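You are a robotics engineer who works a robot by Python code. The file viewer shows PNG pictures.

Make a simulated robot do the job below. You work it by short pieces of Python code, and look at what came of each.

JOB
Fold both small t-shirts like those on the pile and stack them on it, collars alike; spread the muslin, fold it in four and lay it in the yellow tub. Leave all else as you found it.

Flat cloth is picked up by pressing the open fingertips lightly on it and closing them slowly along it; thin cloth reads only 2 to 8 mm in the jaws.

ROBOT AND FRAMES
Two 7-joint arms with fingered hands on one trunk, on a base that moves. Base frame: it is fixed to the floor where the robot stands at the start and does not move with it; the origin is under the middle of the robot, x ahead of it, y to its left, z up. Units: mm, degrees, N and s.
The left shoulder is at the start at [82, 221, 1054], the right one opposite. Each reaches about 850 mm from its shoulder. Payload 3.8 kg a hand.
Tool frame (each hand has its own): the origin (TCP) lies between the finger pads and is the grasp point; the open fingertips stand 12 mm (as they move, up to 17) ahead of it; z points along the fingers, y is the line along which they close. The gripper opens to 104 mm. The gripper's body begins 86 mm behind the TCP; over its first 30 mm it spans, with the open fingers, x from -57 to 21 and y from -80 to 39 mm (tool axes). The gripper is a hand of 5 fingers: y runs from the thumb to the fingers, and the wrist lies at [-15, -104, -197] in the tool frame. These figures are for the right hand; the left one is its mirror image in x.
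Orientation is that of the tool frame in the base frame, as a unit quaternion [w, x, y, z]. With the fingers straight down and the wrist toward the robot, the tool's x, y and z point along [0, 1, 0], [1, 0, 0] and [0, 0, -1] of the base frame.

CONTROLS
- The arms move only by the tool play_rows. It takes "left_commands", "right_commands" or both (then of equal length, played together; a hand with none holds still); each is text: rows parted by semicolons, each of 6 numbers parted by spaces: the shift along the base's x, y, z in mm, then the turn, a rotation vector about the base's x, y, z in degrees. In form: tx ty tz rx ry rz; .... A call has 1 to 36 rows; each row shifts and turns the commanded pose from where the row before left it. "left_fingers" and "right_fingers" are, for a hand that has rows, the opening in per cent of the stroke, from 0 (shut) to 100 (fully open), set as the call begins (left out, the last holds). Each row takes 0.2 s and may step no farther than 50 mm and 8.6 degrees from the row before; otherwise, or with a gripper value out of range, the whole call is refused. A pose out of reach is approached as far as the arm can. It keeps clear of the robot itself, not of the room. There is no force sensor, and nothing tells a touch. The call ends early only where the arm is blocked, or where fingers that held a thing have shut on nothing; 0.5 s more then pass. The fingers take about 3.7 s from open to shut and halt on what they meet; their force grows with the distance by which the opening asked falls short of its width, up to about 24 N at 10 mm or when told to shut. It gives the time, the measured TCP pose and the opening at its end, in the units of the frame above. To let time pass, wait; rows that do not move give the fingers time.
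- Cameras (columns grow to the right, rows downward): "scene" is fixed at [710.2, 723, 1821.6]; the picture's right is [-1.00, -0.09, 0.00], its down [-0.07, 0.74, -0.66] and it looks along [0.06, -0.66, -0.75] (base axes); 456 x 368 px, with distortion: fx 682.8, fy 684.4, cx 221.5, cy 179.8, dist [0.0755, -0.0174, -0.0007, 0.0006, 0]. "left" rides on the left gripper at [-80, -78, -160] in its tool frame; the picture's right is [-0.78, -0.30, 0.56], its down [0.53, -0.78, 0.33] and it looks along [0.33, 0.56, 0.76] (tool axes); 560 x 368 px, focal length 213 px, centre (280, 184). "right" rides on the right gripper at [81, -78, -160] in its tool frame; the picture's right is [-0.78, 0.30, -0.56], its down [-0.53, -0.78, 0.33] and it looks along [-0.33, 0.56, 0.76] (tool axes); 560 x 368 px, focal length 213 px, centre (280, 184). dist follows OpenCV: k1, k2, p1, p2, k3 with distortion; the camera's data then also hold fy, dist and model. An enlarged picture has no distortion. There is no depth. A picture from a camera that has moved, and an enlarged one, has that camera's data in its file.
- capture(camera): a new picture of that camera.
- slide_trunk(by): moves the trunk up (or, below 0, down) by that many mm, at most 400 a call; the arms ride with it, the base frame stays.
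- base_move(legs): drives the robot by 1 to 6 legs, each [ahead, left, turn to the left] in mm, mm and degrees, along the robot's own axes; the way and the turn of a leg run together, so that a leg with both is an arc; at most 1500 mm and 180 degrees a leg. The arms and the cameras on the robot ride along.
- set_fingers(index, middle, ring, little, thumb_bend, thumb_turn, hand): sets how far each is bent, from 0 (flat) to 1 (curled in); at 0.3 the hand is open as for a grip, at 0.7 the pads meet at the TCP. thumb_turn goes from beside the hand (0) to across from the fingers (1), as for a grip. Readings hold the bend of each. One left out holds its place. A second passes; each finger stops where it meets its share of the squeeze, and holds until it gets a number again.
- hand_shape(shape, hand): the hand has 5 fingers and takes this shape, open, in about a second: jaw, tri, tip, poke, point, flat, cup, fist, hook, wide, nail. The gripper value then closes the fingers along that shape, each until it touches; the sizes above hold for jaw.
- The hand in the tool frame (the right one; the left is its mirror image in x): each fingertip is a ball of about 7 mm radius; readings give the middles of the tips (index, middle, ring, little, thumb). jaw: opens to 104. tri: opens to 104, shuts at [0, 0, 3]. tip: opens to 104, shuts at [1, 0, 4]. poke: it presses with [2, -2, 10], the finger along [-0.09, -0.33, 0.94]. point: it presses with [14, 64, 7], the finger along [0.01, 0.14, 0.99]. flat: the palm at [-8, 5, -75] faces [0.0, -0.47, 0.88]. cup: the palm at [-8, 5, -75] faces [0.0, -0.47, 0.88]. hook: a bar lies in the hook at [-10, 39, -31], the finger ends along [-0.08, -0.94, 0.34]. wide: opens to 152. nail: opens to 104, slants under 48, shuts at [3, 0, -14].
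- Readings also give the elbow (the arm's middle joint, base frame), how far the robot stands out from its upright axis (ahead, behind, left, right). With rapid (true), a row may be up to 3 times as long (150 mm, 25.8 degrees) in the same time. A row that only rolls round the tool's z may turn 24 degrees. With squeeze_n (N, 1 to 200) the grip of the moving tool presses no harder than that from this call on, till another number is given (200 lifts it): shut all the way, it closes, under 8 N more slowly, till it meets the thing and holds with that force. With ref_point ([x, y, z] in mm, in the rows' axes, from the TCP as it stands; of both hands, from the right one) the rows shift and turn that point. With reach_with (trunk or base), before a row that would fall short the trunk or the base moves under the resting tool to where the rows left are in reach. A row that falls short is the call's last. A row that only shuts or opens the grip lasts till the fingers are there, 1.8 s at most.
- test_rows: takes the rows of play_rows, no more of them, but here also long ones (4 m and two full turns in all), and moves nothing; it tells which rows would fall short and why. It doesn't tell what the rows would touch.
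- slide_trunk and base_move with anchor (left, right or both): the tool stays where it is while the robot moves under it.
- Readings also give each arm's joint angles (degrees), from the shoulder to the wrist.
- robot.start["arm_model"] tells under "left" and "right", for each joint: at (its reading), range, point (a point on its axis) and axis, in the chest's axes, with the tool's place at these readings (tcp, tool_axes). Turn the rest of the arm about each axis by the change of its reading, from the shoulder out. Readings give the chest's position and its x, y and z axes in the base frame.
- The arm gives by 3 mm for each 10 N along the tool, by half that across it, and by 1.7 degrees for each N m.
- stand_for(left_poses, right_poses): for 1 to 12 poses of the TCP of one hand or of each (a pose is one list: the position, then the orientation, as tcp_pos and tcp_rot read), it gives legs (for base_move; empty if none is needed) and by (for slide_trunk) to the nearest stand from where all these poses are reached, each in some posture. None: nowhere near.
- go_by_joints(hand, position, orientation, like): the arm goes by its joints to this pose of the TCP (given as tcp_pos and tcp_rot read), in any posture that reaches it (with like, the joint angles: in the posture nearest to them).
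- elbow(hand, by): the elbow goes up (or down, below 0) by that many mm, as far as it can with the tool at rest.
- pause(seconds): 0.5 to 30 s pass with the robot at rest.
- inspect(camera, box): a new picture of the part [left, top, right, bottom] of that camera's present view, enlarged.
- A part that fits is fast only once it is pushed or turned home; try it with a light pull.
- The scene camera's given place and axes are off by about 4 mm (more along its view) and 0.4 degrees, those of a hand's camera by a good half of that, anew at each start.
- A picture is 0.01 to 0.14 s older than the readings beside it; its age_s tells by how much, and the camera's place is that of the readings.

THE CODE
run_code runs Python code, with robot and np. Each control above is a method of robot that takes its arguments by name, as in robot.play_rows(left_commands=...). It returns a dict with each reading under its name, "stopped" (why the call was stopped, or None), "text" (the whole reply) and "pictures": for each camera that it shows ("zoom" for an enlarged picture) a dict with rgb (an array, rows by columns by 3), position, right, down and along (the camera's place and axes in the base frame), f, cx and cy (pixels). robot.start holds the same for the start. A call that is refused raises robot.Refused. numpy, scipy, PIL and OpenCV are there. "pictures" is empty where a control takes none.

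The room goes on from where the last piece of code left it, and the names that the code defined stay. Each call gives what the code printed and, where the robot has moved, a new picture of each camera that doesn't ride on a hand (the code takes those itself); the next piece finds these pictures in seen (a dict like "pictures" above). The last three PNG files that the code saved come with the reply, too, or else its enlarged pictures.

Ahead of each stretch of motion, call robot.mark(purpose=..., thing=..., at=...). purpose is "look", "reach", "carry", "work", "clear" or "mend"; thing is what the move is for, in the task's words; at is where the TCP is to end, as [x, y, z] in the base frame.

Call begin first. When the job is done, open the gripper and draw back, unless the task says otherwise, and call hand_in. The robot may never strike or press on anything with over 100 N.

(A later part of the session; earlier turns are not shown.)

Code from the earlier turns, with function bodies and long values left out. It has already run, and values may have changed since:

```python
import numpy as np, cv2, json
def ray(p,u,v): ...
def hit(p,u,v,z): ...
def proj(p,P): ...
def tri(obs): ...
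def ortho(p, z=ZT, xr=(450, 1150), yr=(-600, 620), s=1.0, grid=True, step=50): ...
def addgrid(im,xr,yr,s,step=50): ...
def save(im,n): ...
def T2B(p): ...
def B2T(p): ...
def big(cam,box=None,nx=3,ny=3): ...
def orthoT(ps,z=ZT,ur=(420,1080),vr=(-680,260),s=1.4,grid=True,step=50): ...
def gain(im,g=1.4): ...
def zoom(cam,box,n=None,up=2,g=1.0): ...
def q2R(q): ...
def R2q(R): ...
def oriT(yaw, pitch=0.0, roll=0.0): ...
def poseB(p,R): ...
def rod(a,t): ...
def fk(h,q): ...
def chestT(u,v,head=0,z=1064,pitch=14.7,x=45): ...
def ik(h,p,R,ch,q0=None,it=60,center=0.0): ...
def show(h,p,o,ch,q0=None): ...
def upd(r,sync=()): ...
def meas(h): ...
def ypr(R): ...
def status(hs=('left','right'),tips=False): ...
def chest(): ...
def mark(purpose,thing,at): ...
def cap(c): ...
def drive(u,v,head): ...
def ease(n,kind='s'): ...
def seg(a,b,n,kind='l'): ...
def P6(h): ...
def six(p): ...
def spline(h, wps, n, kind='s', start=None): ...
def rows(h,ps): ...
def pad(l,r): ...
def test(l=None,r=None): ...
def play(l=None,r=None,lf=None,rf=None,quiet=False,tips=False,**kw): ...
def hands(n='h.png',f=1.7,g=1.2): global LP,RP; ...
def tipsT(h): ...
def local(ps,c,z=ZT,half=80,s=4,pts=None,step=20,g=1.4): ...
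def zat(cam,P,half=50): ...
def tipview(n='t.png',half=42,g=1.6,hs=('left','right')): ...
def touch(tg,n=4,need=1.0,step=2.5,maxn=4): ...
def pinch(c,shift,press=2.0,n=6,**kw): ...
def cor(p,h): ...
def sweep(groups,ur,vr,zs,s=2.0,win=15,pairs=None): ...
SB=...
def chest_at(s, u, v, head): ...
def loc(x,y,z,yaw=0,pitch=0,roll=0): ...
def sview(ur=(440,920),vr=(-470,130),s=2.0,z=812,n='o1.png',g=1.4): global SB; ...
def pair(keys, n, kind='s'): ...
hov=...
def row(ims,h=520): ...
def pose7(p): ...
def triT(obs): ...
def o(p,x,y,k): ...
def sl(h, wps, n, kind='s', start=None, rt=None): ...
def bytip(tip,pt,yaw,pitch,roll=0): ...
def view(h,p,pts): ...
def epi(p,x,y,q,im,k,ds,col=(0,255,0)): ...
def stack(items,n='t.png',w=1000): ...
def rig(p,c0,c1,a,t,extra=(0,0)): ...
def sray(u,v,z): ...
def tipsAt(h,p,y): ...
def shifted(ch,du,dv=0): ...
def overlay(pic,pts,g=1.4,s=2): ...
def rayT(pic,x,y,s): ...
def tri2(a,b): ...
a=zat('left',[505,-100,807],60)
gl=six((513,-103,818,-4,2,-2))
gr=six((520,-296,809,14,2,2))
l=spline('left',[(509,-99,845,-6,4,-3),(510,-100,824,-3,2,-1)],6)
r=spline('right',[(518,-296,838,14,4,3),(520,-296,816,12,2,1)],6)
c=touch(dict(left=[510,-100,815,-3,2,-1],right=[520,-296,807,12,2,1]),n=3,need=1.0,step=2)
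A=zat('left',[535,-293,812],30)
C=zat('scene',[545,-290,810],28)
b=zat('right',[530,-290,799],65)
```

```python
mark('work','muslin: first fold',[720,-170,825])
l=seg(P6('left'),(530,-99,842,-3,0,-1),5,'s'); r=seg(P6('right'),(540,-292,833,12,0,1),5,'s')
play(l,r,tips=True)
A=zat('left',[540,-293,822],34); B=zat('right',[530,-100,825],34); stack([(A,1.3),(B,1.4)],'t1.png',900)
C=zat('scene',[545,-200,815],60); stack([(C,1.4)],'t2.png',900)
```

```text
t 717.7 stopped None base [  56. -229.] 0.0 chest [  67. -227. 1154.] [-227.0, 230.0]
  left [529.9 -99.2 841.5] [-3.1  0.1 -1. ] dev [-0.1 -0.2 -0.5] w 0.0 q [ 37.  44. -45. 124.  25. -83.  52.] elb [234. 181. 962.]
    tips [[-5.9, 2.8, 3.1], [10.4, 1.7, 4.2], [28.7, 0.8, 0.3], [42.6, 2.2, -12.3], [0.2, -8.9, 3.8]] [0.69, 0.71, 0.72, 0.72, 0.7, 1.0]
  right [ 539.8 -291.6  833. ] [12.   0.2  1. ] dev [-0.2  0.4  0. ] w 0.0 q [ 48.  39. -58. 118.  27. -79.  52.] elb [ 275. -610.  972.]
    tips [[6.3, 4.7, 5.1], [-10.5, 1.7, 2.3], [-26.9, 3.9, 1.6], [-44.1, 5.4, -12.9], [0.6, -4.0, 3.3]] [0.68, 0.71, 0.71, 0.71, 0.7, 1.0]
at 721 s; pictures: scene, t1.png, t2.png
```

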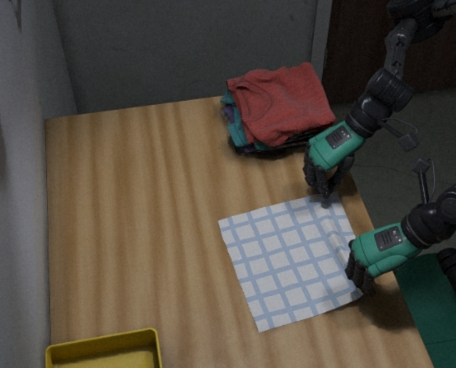

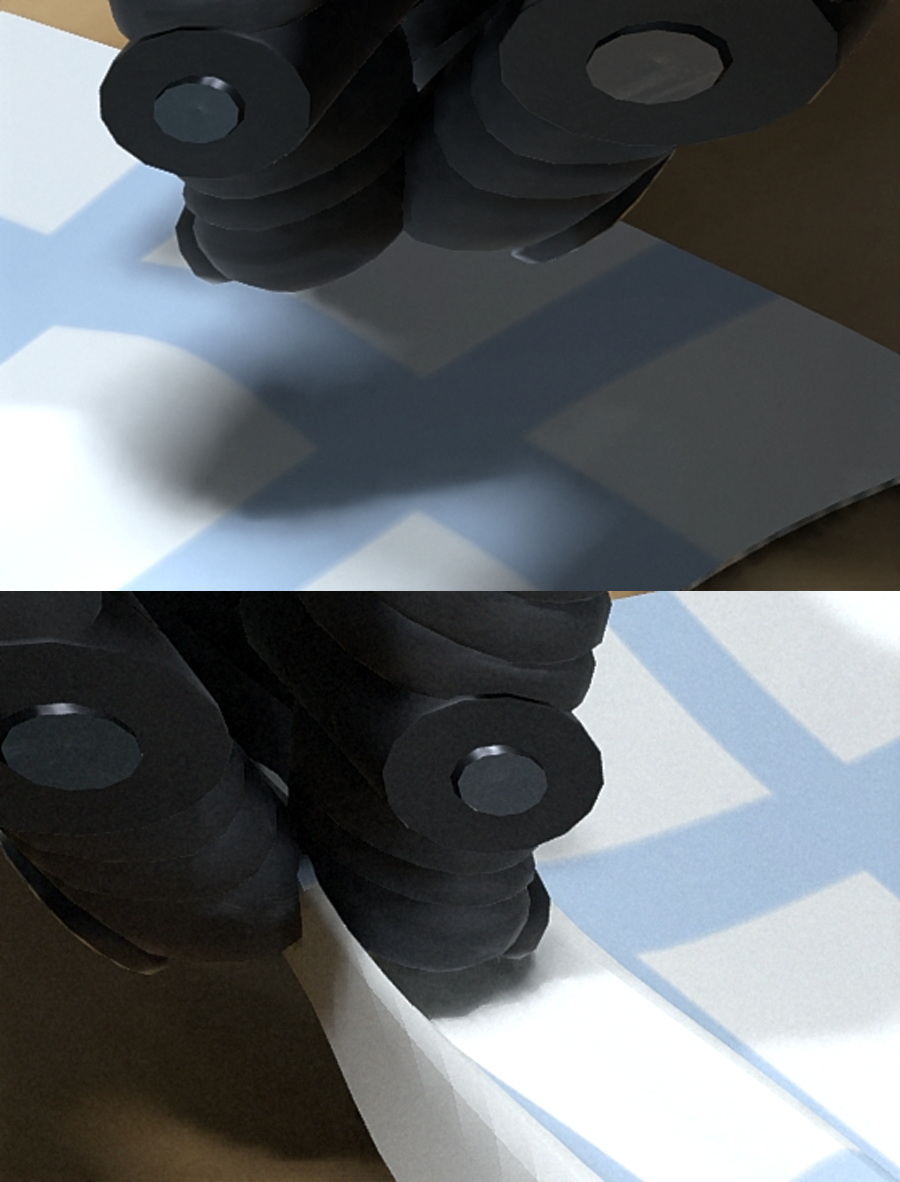

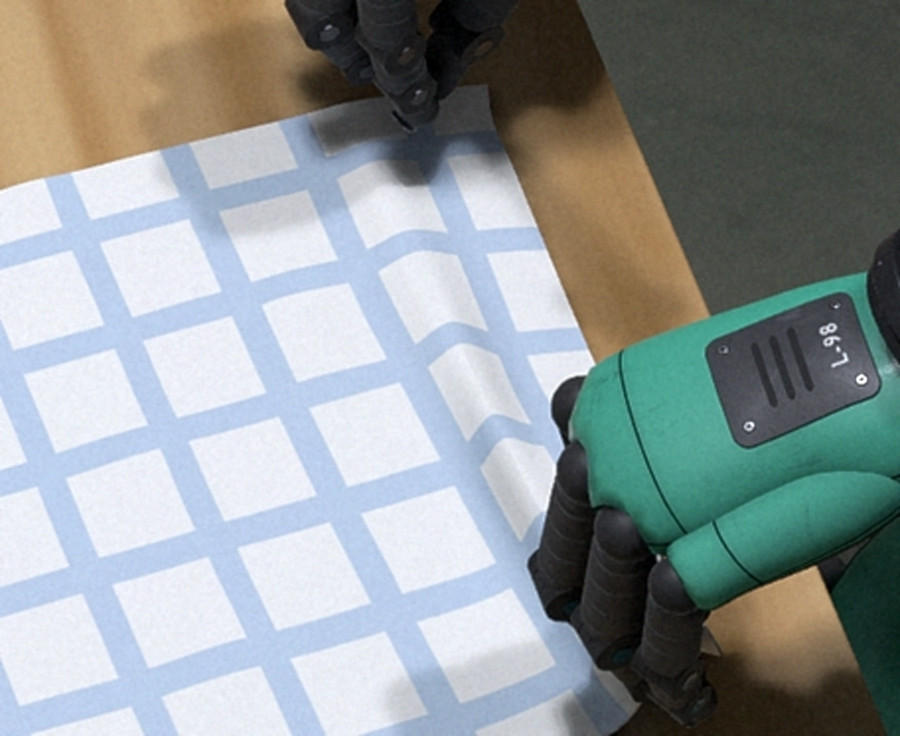

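```python
mark('mend','muslin: regrip the right corner',[518,-294,808])
play(None,spline('right',[(522,-294,828,12,-1,0)],5),rf=27)
b=zat('right',[520,-295,799],55); gr=six((520,-294,807,12,-1,0))
save(local([cap('right'),b],[520,-290],799,half=60,s=6,g=1.3,pts=tipsAt('right',gr,21)[[0,1,2,4]]),'o1.png')
```

```text
t 723.4 stopped None base [  56. -229.] 0.0 chest [  67. -227. 1154.] [-227.0, 230.0]
  right [ 521.6 -293.2  827.4] [12.  -0.7 -0. ] dev [-0.4  0.8 -0.6] w 28.3 q [ 47.  40. -58. 120.  25. -81.  53.] elb [ 270. -614.  970.]
at 723 s; pictures: scene, o1.png
```

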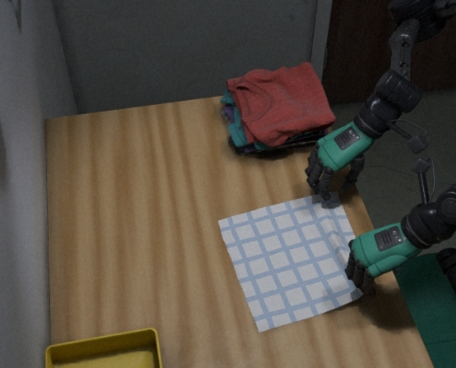

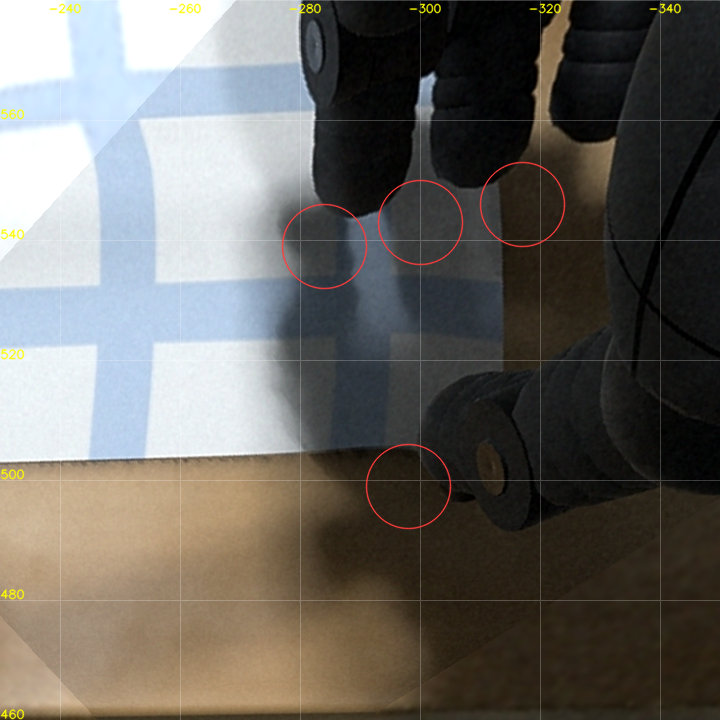

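```python
c=touch(dict(right=[518,-293,805.5,12,-1,-1]),n=4,need=1.2,step=2)
pinch(c,dict(right=[8,1.5]),press=2.0,n=6)
A=zat('left',[528,-293,812],30); B=zat('right',meas('right')[0]+[0,0,-5],42); stack([(A,1.3),(B,1.4)],'t1.png',900)
```

```text
touch {'right': (np.float64(805.5), np.float64(2.2))} None
t 726.8 stopped None base [  56. -229.] 0.0 chest [  66. -226. 1154.] [-227.0, 230.0]
  right [ 526.1 -289.8  807.9] [12.1 -0.7 -1. ] dev [0.1 1.7 2.2] w 0.0 q [ 46.  38. -60. 117.  23. -79.  52.] elb [ 269. -607.  964.]
    tips [[6.7, 0.7, 3.4], [-12.4, 4.0, 4.7], [-27.8, -0.6, -0.1], [-42.6, 0.9, -11.6], [-1.1, -4.6, 2.8]] [0.71, 0.7, 0.72, 0.72, 0.7, 1.0]
at 727 s; pictures: scene, t1.png
```

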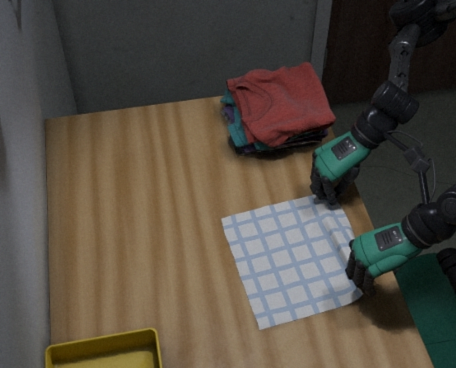

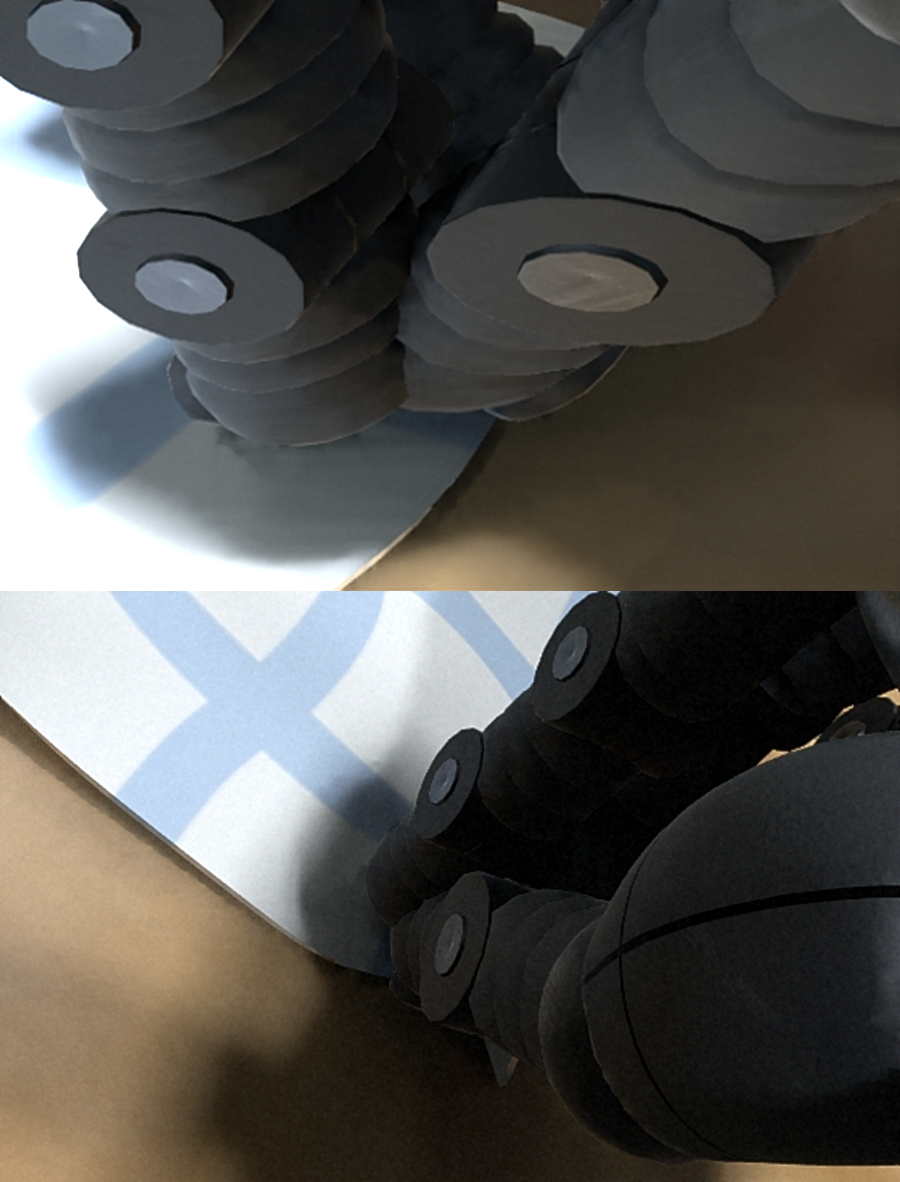

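```python
play(None,seg(P6('right'),(531,-291,826,12,-1,-1),4,'s'),tips=True)
A=zat('left',[530,-293,818],32); C=zat('scene',[535,-290,812],25); stack([(A,1.4),(C,1.6)],'t1.png',900)
```

```text
t 727.9 stopped None base [  56. -229.] 0.0 chest [  67. -227. 1154.] [-227.0, 230.0]
  right [ 530.6 -290.1  825.6] [12. -1. -1.] dev [-0.4  0.9 -0.4] w 0.0 q [ 48.  38. -58. 118.  25. -81.  52.] elb [ 276. -606.  968.]
    tips [[6.7, 0.7, 3.4], [-11.7, 5.0, 4.7], [-27.8, -0.6, -0.1], [-42.6, 0.9, -11.6], [-1.3, -4.1, 2.6]] [0.71, 0.7, 0.72, 0.72, 0.7, 1.0]
at 728 s; pictures: scene, t1.png
```

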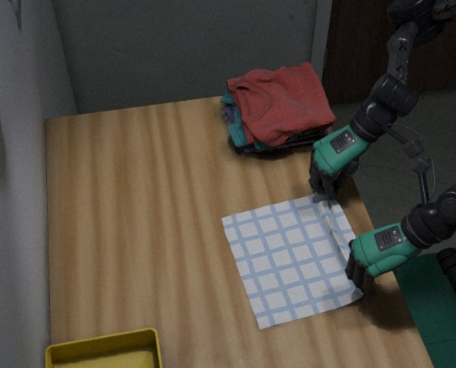

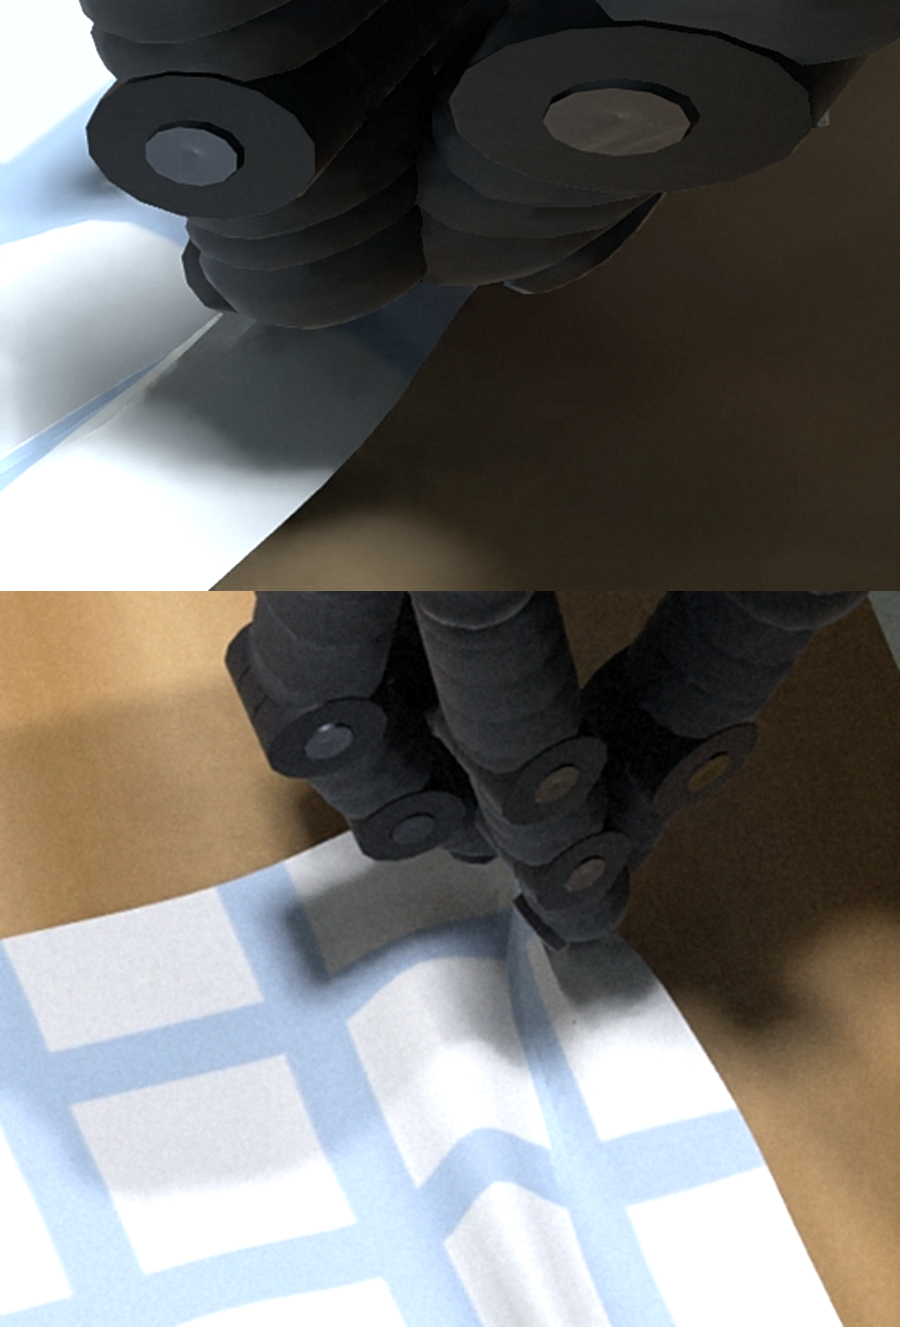

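```python
sview(ur=(450,870),vr=(-420,0),s=2.2,n='o2.png',z=807,g=1.2)
def cloth_mask(im):
    hsv=cv2.cvtColor(im,cv2.COLOR_RGB2HSV).astype(int); r_,g_,b_=[im[...,i].astype(int) for i in range(3)]
    return ((b_>r_-12)&(b_>95)).astype(np.uint8)
def corners(ur,vr,z=807,s=2.2):
    im=orthoT(SB,z,ur,vr,s,False); m=cv2.morphologyEx(cloth_mask(im),cv2.MORPH_OPEN,np.ones((3,3),np.uint8))
    n_,lab,st,_=cv2.connectedComponentsWithStats(m); k=1+np.argmax(st[1:,4]); ys,xs=np.nonzero(lab==k)
    U=ur[1]-ys/s; V=vr[1]-xs/s
    return {nm:(round(U[i],1),round(V[i],1)) for nm,i in (('farL',np.argmax(U+V)),('farR',np.argmax(U-V)),('nearL',np.argmax(-U+V)),('nearR',np.argmax(-U-V)))}
print(corners((450,870),(-420,0)))
```

```text
{'farL': (np.float64(715.5), np.float64(-46.4)), 'farR': (np.float64(735.5), np.float64(-287.7)), 'nearL': (np.float64(546.4), np.float64(-70.9)), 'nearR': (np.float64(508.6), np.float64(-283.6))}
at 728 s; pictures: o2.png
```

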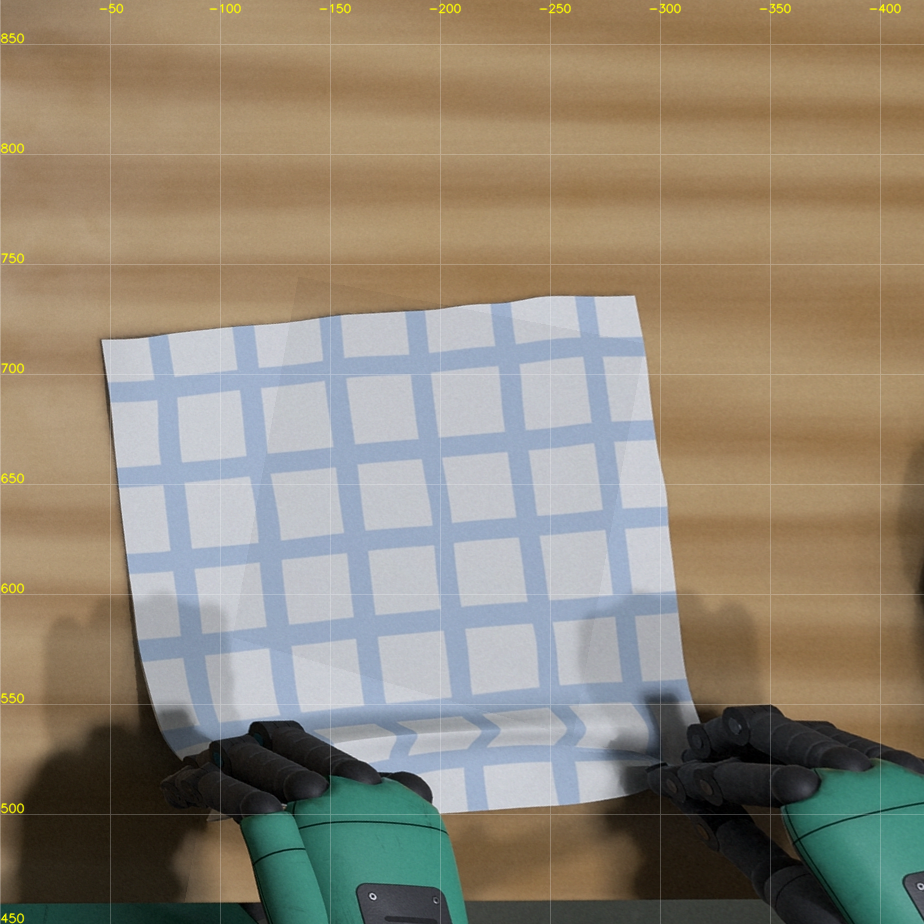

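```python
l=spline('left',[(556,-95,876,-2,0,-1),(606,-88,897,-1,0,-1),(662,-80,876,0,0,-1),(694,-76,836,1,0,-1)],18)
r=spline('right',[(562,-287,866,12,0,0),(615,-281,888,11,0,0),(670,-274,867,10,0,0),(702,-270,827,9,0,0)],18)
t=test(l,r)
if t['text'].startswith('every'):
    mark('work','muslin: first fold',[698,-173,830])
    play(l,r,tips=True)
    hands('h.png')
    sview(ur=(450,870),vr=(-420,0),s=2.2,n='o2.png',z=807,g=1.2)
```

```text
left 18 max step 15.2 mm 0.3 deg
right 18 max step 15.7 mm 0.4 deg
every row is in reach
left fingertips at the last pose, as now bent (base frame): [[694.0, 110.0, 832.0], [688.0, 126.0, 832.0], [681.0, 142.0, 835.0], [679.0, 156.0, 847.0], [680.0, 113.0, 832.0]]
right fingertips at the last pose, as now bent (base frame): [[746.0, -62.0, 822.0], [758.0, -77.0, 821.0], [758.0, -93.0, 826.0], [767.0, -106.0, 838.0], [745.0, -70.0, 823.0]]
t 732.0 stopped None base [  56. -229.] 0.0 chest [  67. -227. 1154.] [-227.0, 230.0]
  left [694.7 -75.7 835.4] [ 1.  -0.2 -0.9] dev [ 0.7  0.3 -0.6] w 0.0 q [ 54.  28. -45.  84.  28. -73.  38.] elb [314. 113. 979.]
    tips [[-5.9, 2.8, 3.1], [10.4, 1.7, 4.2], [28.7, 0.8, 0.3], [42.6, 2.2, -12.3], [0.2, -8.9, 3.8]] [0.69, 0.71, 0.72, 0.72, 0.7, 1.0]
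  right [ 701.4 -268.9  825.8] [ 9.1  0.1 -0.2] dev [-0.6  1.1 -1.2] w 0.0 q [ 63.  18. -58.  74.  30. -68.  38.] elb [ 350. -512.  997.]
    tips [[6.7, 0.7, 3.4], [-11.7, 5.0, 4.7], [-27.8, -0.6, -0.1], [-42.6, 0.9, -11.6], [-1.3, -4.1, 2.6]] [0.71, 0.7, 0.72, 0.72, 0.7, 1.0]
at 732 s; pictures: scene, h.png, o2.png
```

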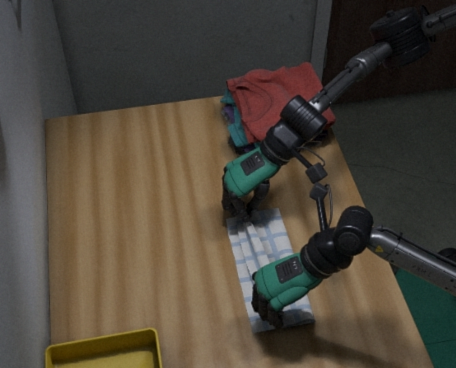

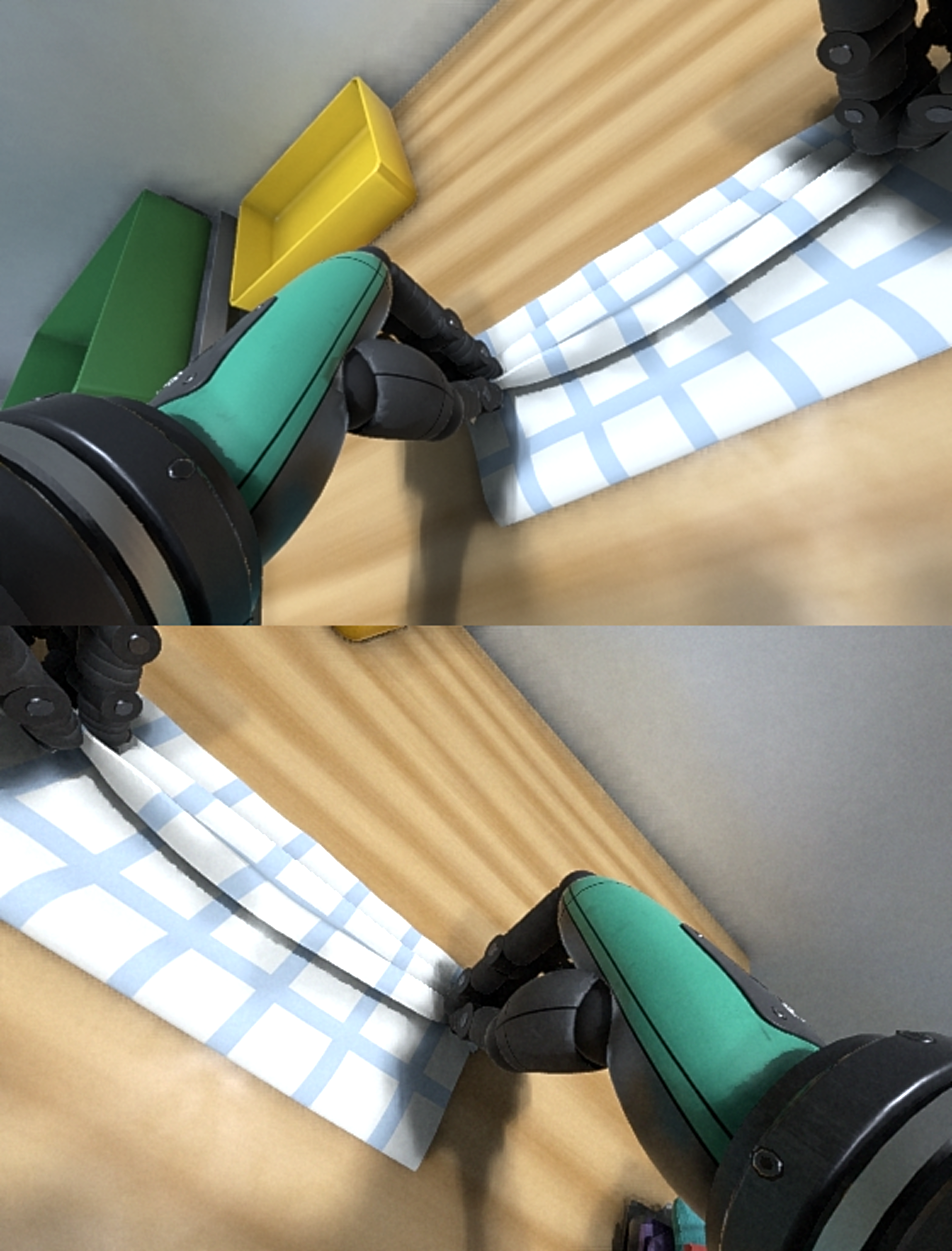

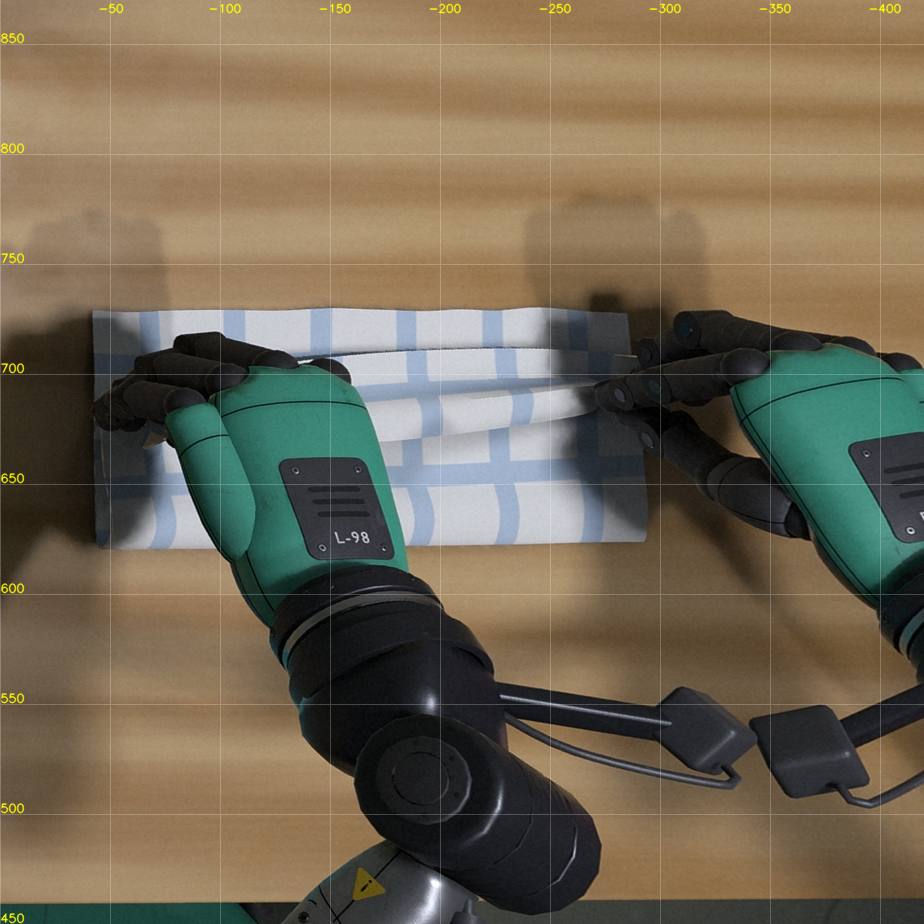

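```python
l=spline('left',[(671,-73,838,-4,3,-2)],6); r=spline('right',[(685,-269,828,13,3,2)],6)
play(l,r,quiet=True)
sview(ur=(550,800),vr=(-340,0),s=3,n='o1.png',z=809,g=1.2)
l=seg(P6('left'),(664,-73,838,-5,10,-2),6,'s'); r=seg(P6('right'),(678,-269,828,14,10,2),6,'s')
play(l,r,lf=25,rf=25)
sview(ur=(550,800),vr=(-340,0),s=3,n='o2.png',z=809,g=1.2)
A=zat('left',[660,-140,812],75); B=zat('right',[670,-210,805],75); stack([(A,1.0),(B,1.1)],'t1.png',900)
```

```text
t 735.1 stopped None base [  56. -229.] 0.0 chest [  67. -227. 1154.] [-227.0, 230.0]
  left [664.4 -73.4 837.8] [-4.9  9.8 -2.2] dev [ 0.4 -0.4 -0.2] w 24.4 q [ 45.  38. -44. 100.  24. -63.  41.] elb [270. 156. 966.]
  right [ 677.3 -268.1  826.9] [13.7 10.1  1.9] dev [-0.7  0.9 -1.1] w 26.3 q [ 55.  26. -56.  90.  24. -60.  42.] elb [ 316. -553.  973.]
at 735 s; pictures: scene, o1.png, o2.png, t1.png
```

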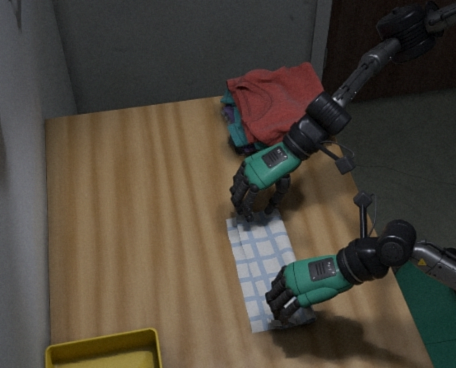

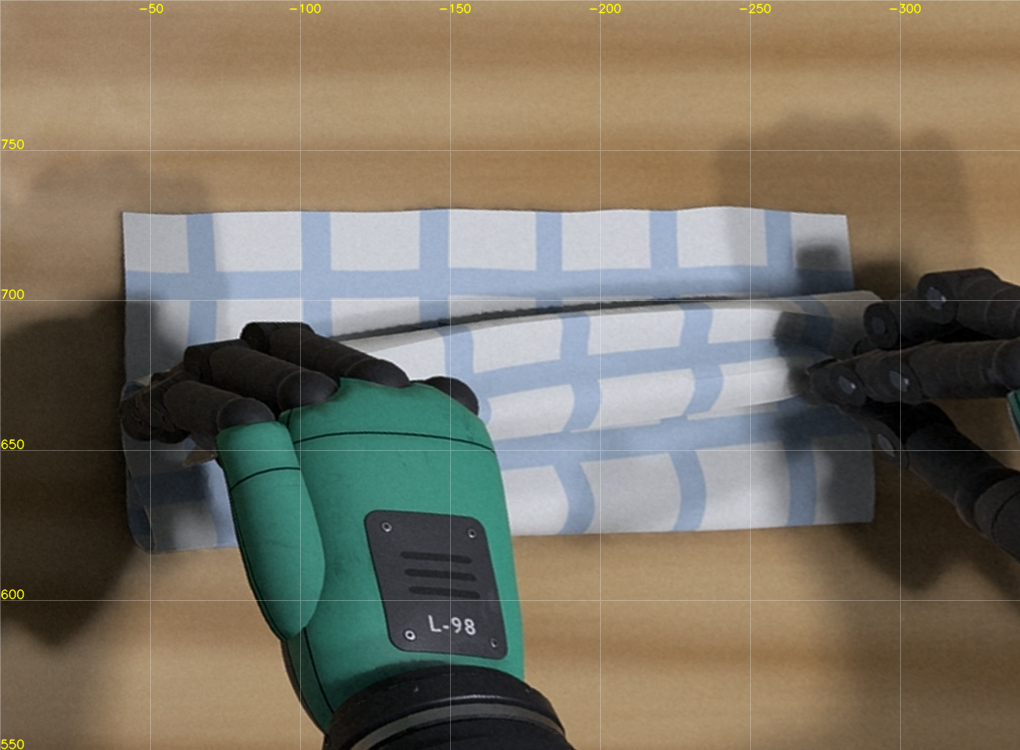

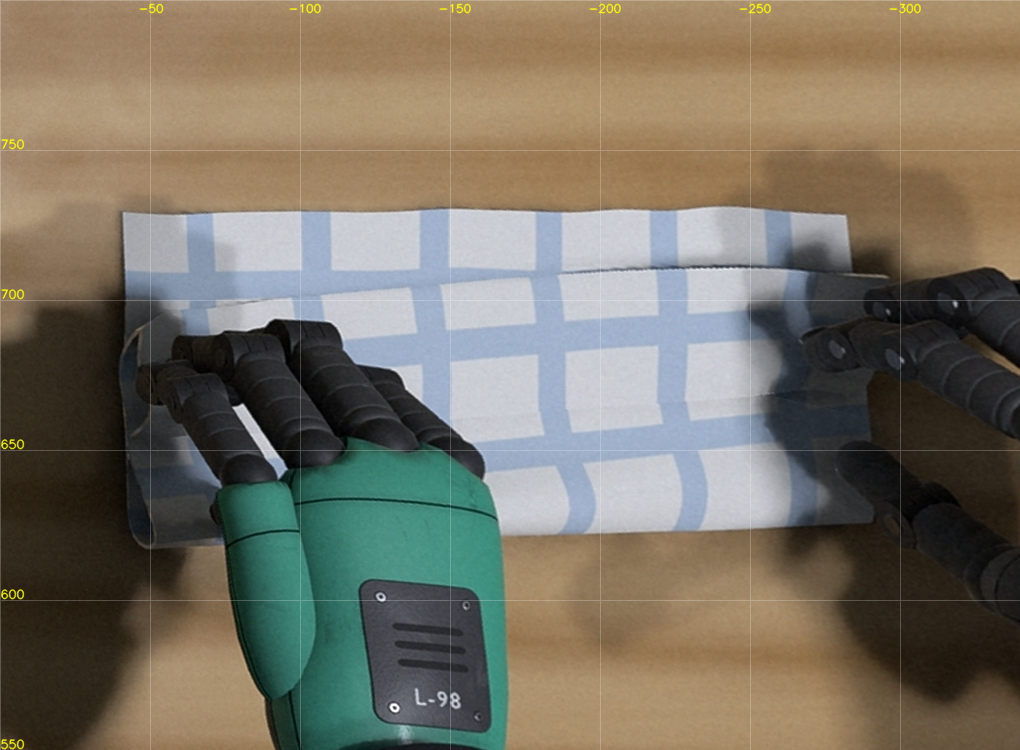

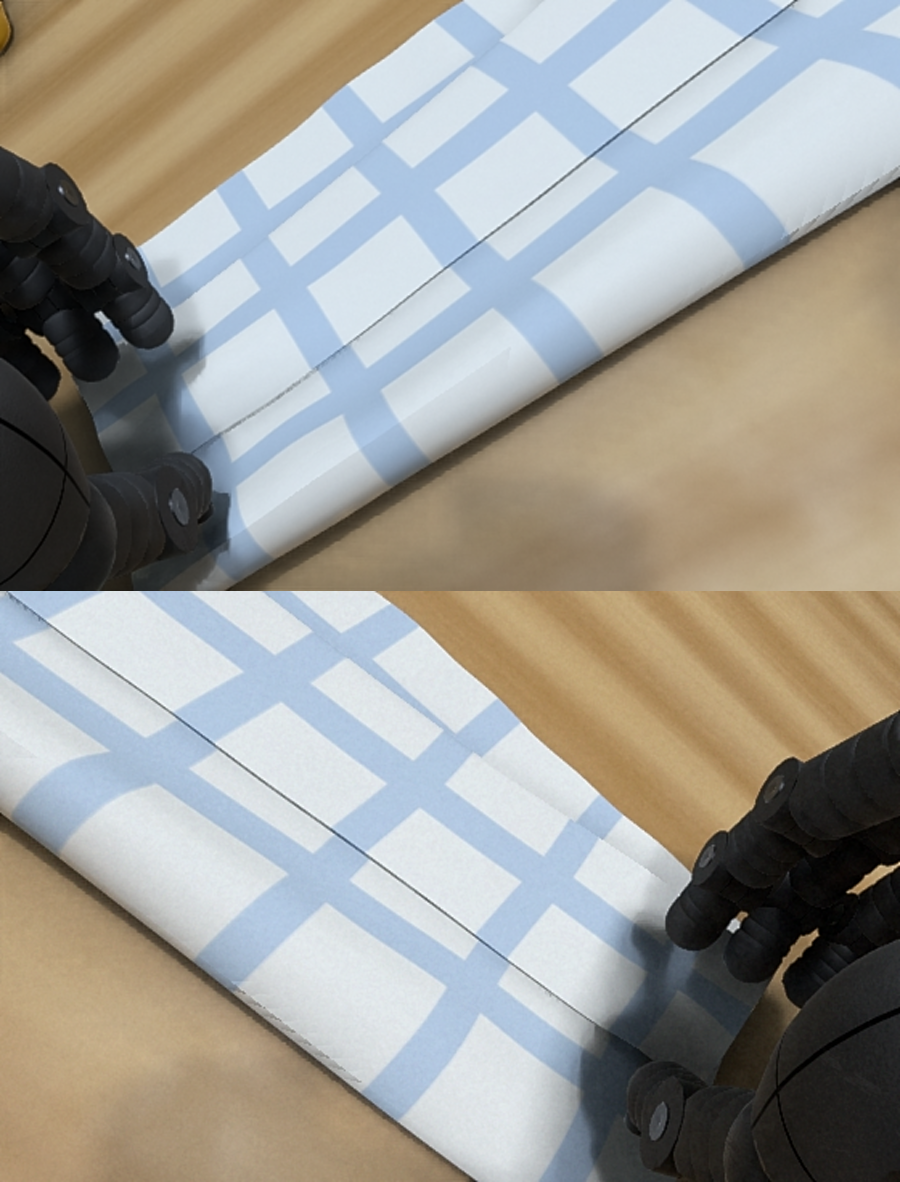

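```python
status()
hands()
sview((560,820),(-340,0),2.2,810,3,1.0) if False else None
stack([(LP,1.0),(RP,1.0)],'h.png',1000)
```

```text
t 735.1 stopped None base [  56. -229.] 0.0 chest [  67. -227. 1154.] [-227.0, 230.0]
  left [664.4 -73.4 837.8] [-4.9  9.8 -2.2] dev [ 0.4 -0.4 -0.2] w 24.4 q [ 45.  38. -44. 100.  24. -63.  41.] elb [270. 156. 966.]
  right [ 677.3 -268.1  826.9] [13.7 10.1  1.9] dev [-0.7  0.9 -1.1] w 26.3 q [ 55.  26. -56.  90.  24. -60.  42.] elb [ 316. -553.  973.]
at 735 s; pictures: h.png
```

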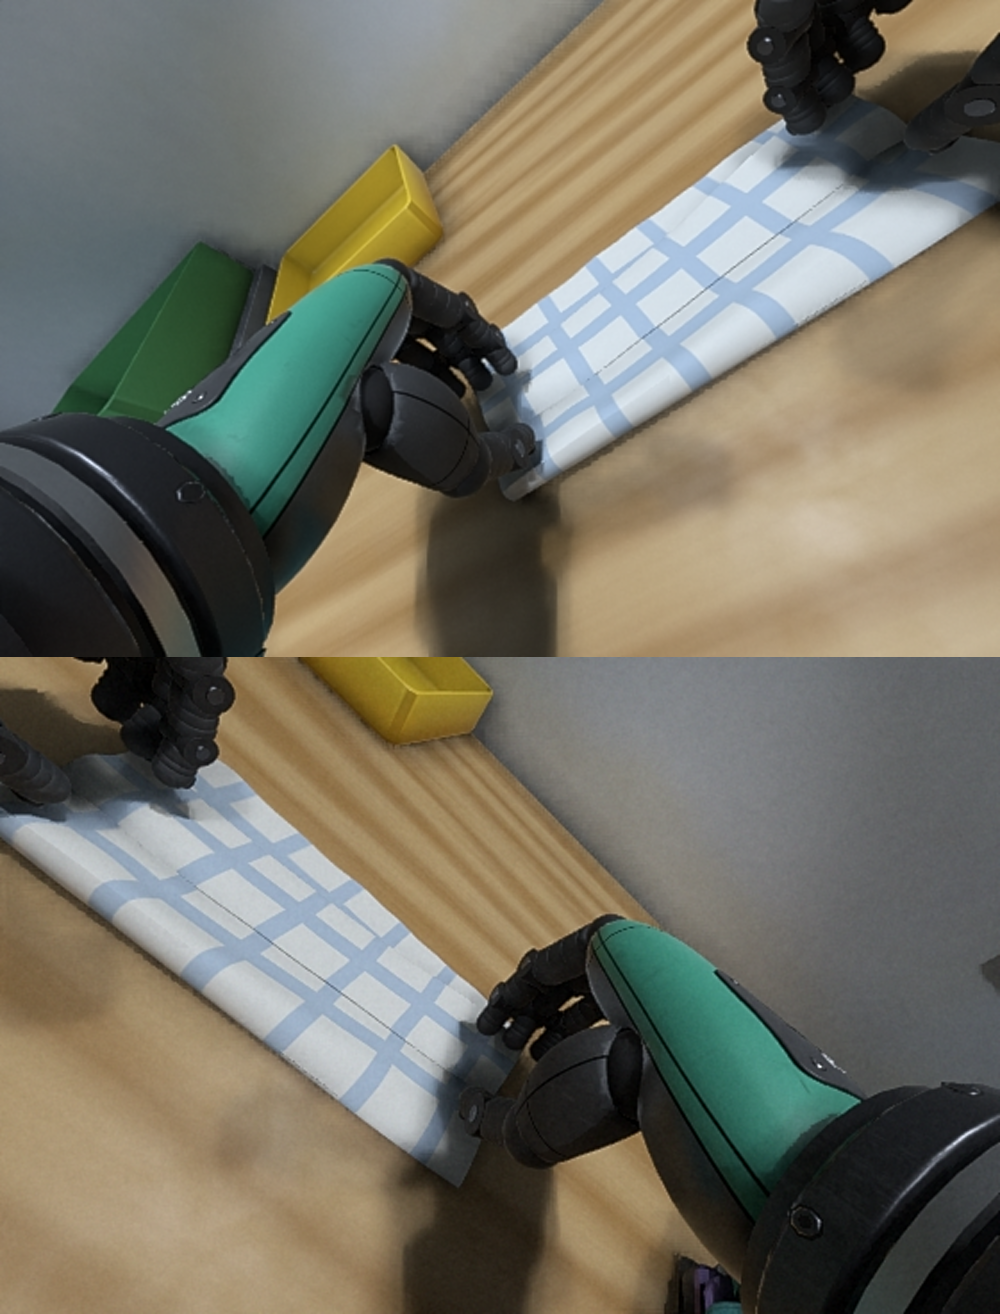

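```python
sview((560,820),(-340,20),3.0,812,'o1.png',1.3)
hov(812,806)
print(tipsT('left')); print(tipsT('right'))
```

```text
[[684.5930168  -81.75838297 835.96825347]
 [686.23136969 -63.91954673 836.0097421 ]
 [687.40562761 -48.50842698 839.85922344]
 [689.46095548 -31.08435468 851.36779988]
 [643.5993939  -71.40369801 830.82205281]]
[[ 695.58736766 -257.2676932   827.1661137 ]
 [ 699.23597677 -274.15193984  825.79503131]
 [ 703.43216163 -289.31211506  829.41872003]
 [ 706.21350674 -305.20211683  841.18952983]
 [ 657.75331169 -272.6922324   819.69029939]]
at 735 s; pictures: o1.png
```

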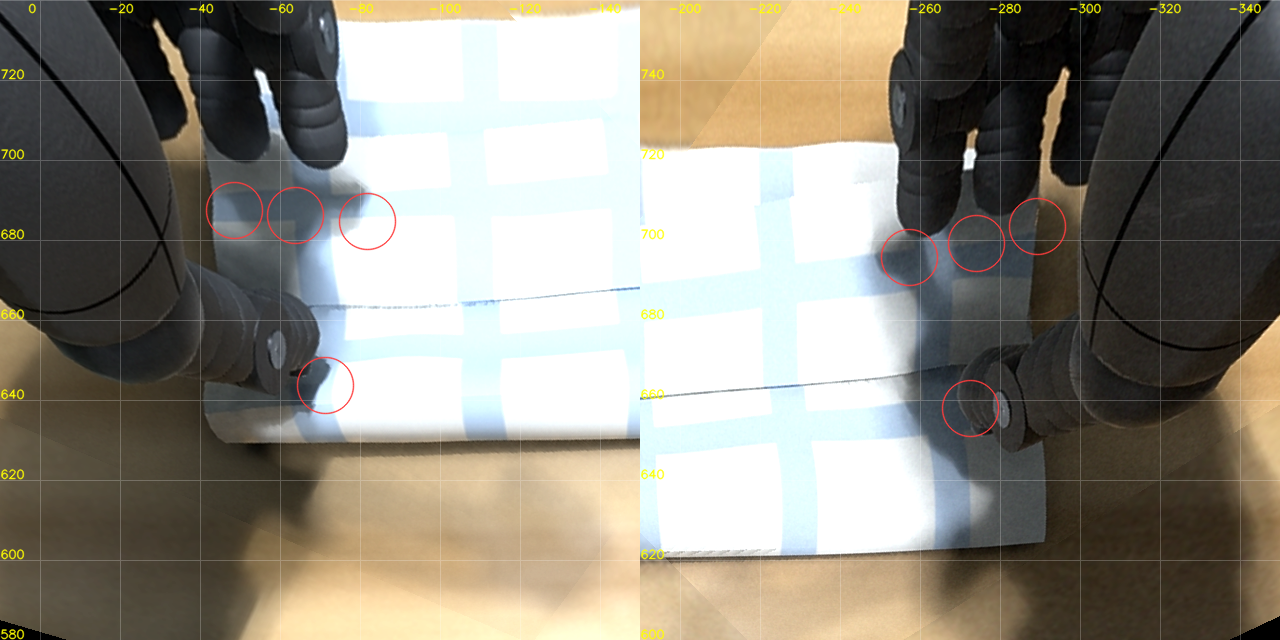

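```python
sview((560,820),(-340,20),3.0,812,'o2.png',1.0)
a=local([LP],[680,-130],812,100,4,None,20,0.9)
b=local([RP],[680,-210],806,100,4,None,20,1.1)
print(type(a), getattr(a,'shape',None), getattr(a,'size',None))
```

```text
<class 'numpy.ndarray'> (800, 800, 3) 1920000
at 735 s; pictures: o2.png
```

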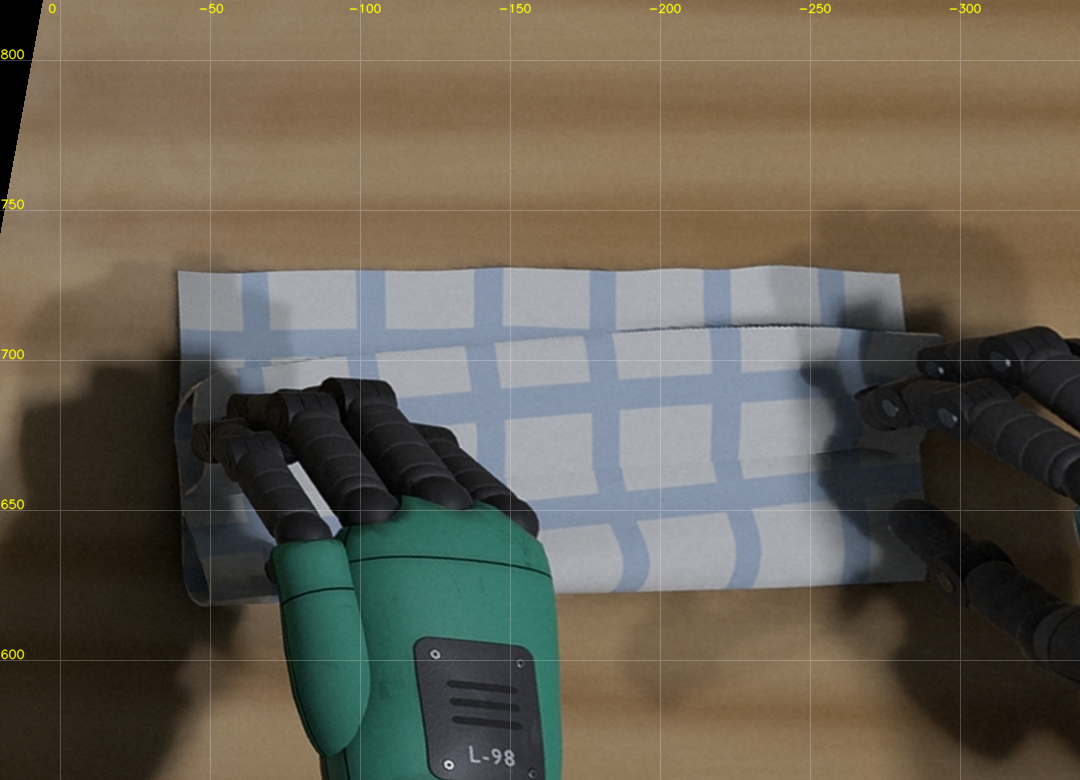

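```python
mark('work','muslin: stroke the turned-back edge flat',[770,-170,820])
l=spline('left',[[680,-73,828,-5,10,-2],[694,-73,825,-5,10,-2],[728,-73,825,-5,10,-2]],7)
r=spline('right',[[686,-269,818,14,10,2],[700,-269,815.5,14,10,2],[732,-269,815.5,14,10,2]],7)
t=test(l,r); print(t['text'][:100])
if t['text'].startswith('every'):
    play(l,r)
    hands()
    stack([(LP,1.0),(RP,1.0)],'h.png',900)
    sview((560,820),(-340,20),3.0,812,'o2.png',1.0)
```

```text
left 7 max step 11.9 mm 0.0 deg
right 7 max step 10.5 mm 0.0 deg
every row is in reach
left fingertips at the last pose, as now bent (base frame): [[742.0, 125.0, 824.0], [739.0, 142.0, 824.0], [736.0, 158.0, 828.0], [733.0, 174.0, 839.0], [701.0, 124.0, 818.0]]
right fingertips at the last pose, as now bent (base frame): [[791.0, -43.0, 814.0], [800.0, -57.0, 814.0], [808.0, -71.0, 817.0], [815.0, -86.0, 829.0], [759.0, -68.0, 808.0]]
every row is in reach
left fingertips at the last pose, as now bent (base frame): [[742.0, 125.0, 82
t 737.0 stopped None base [  56. -229.] 0.0 chest [  67. -227. 1154.] [-227.0, 230.0]
  left [728.9 -73.5 824.5] [-5.1 10.  -1.8] dev [ 0.9 -0.5 -0.5] w 24.4 q [ 52.  29. -45.  81.  26. -56.  33.] elb [307. 118. 973.]
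  right [ 731.3 -267.4  814.4] [13.8 10.1  1.8] dev [-0.7  1.6 -1.1] w 26.3 q [ 60.  19. -58.  72.  27. -52.  36.] elb [ 341. -521.  988.]
at 737 s; pictures: scene, h.png, o2.png
```

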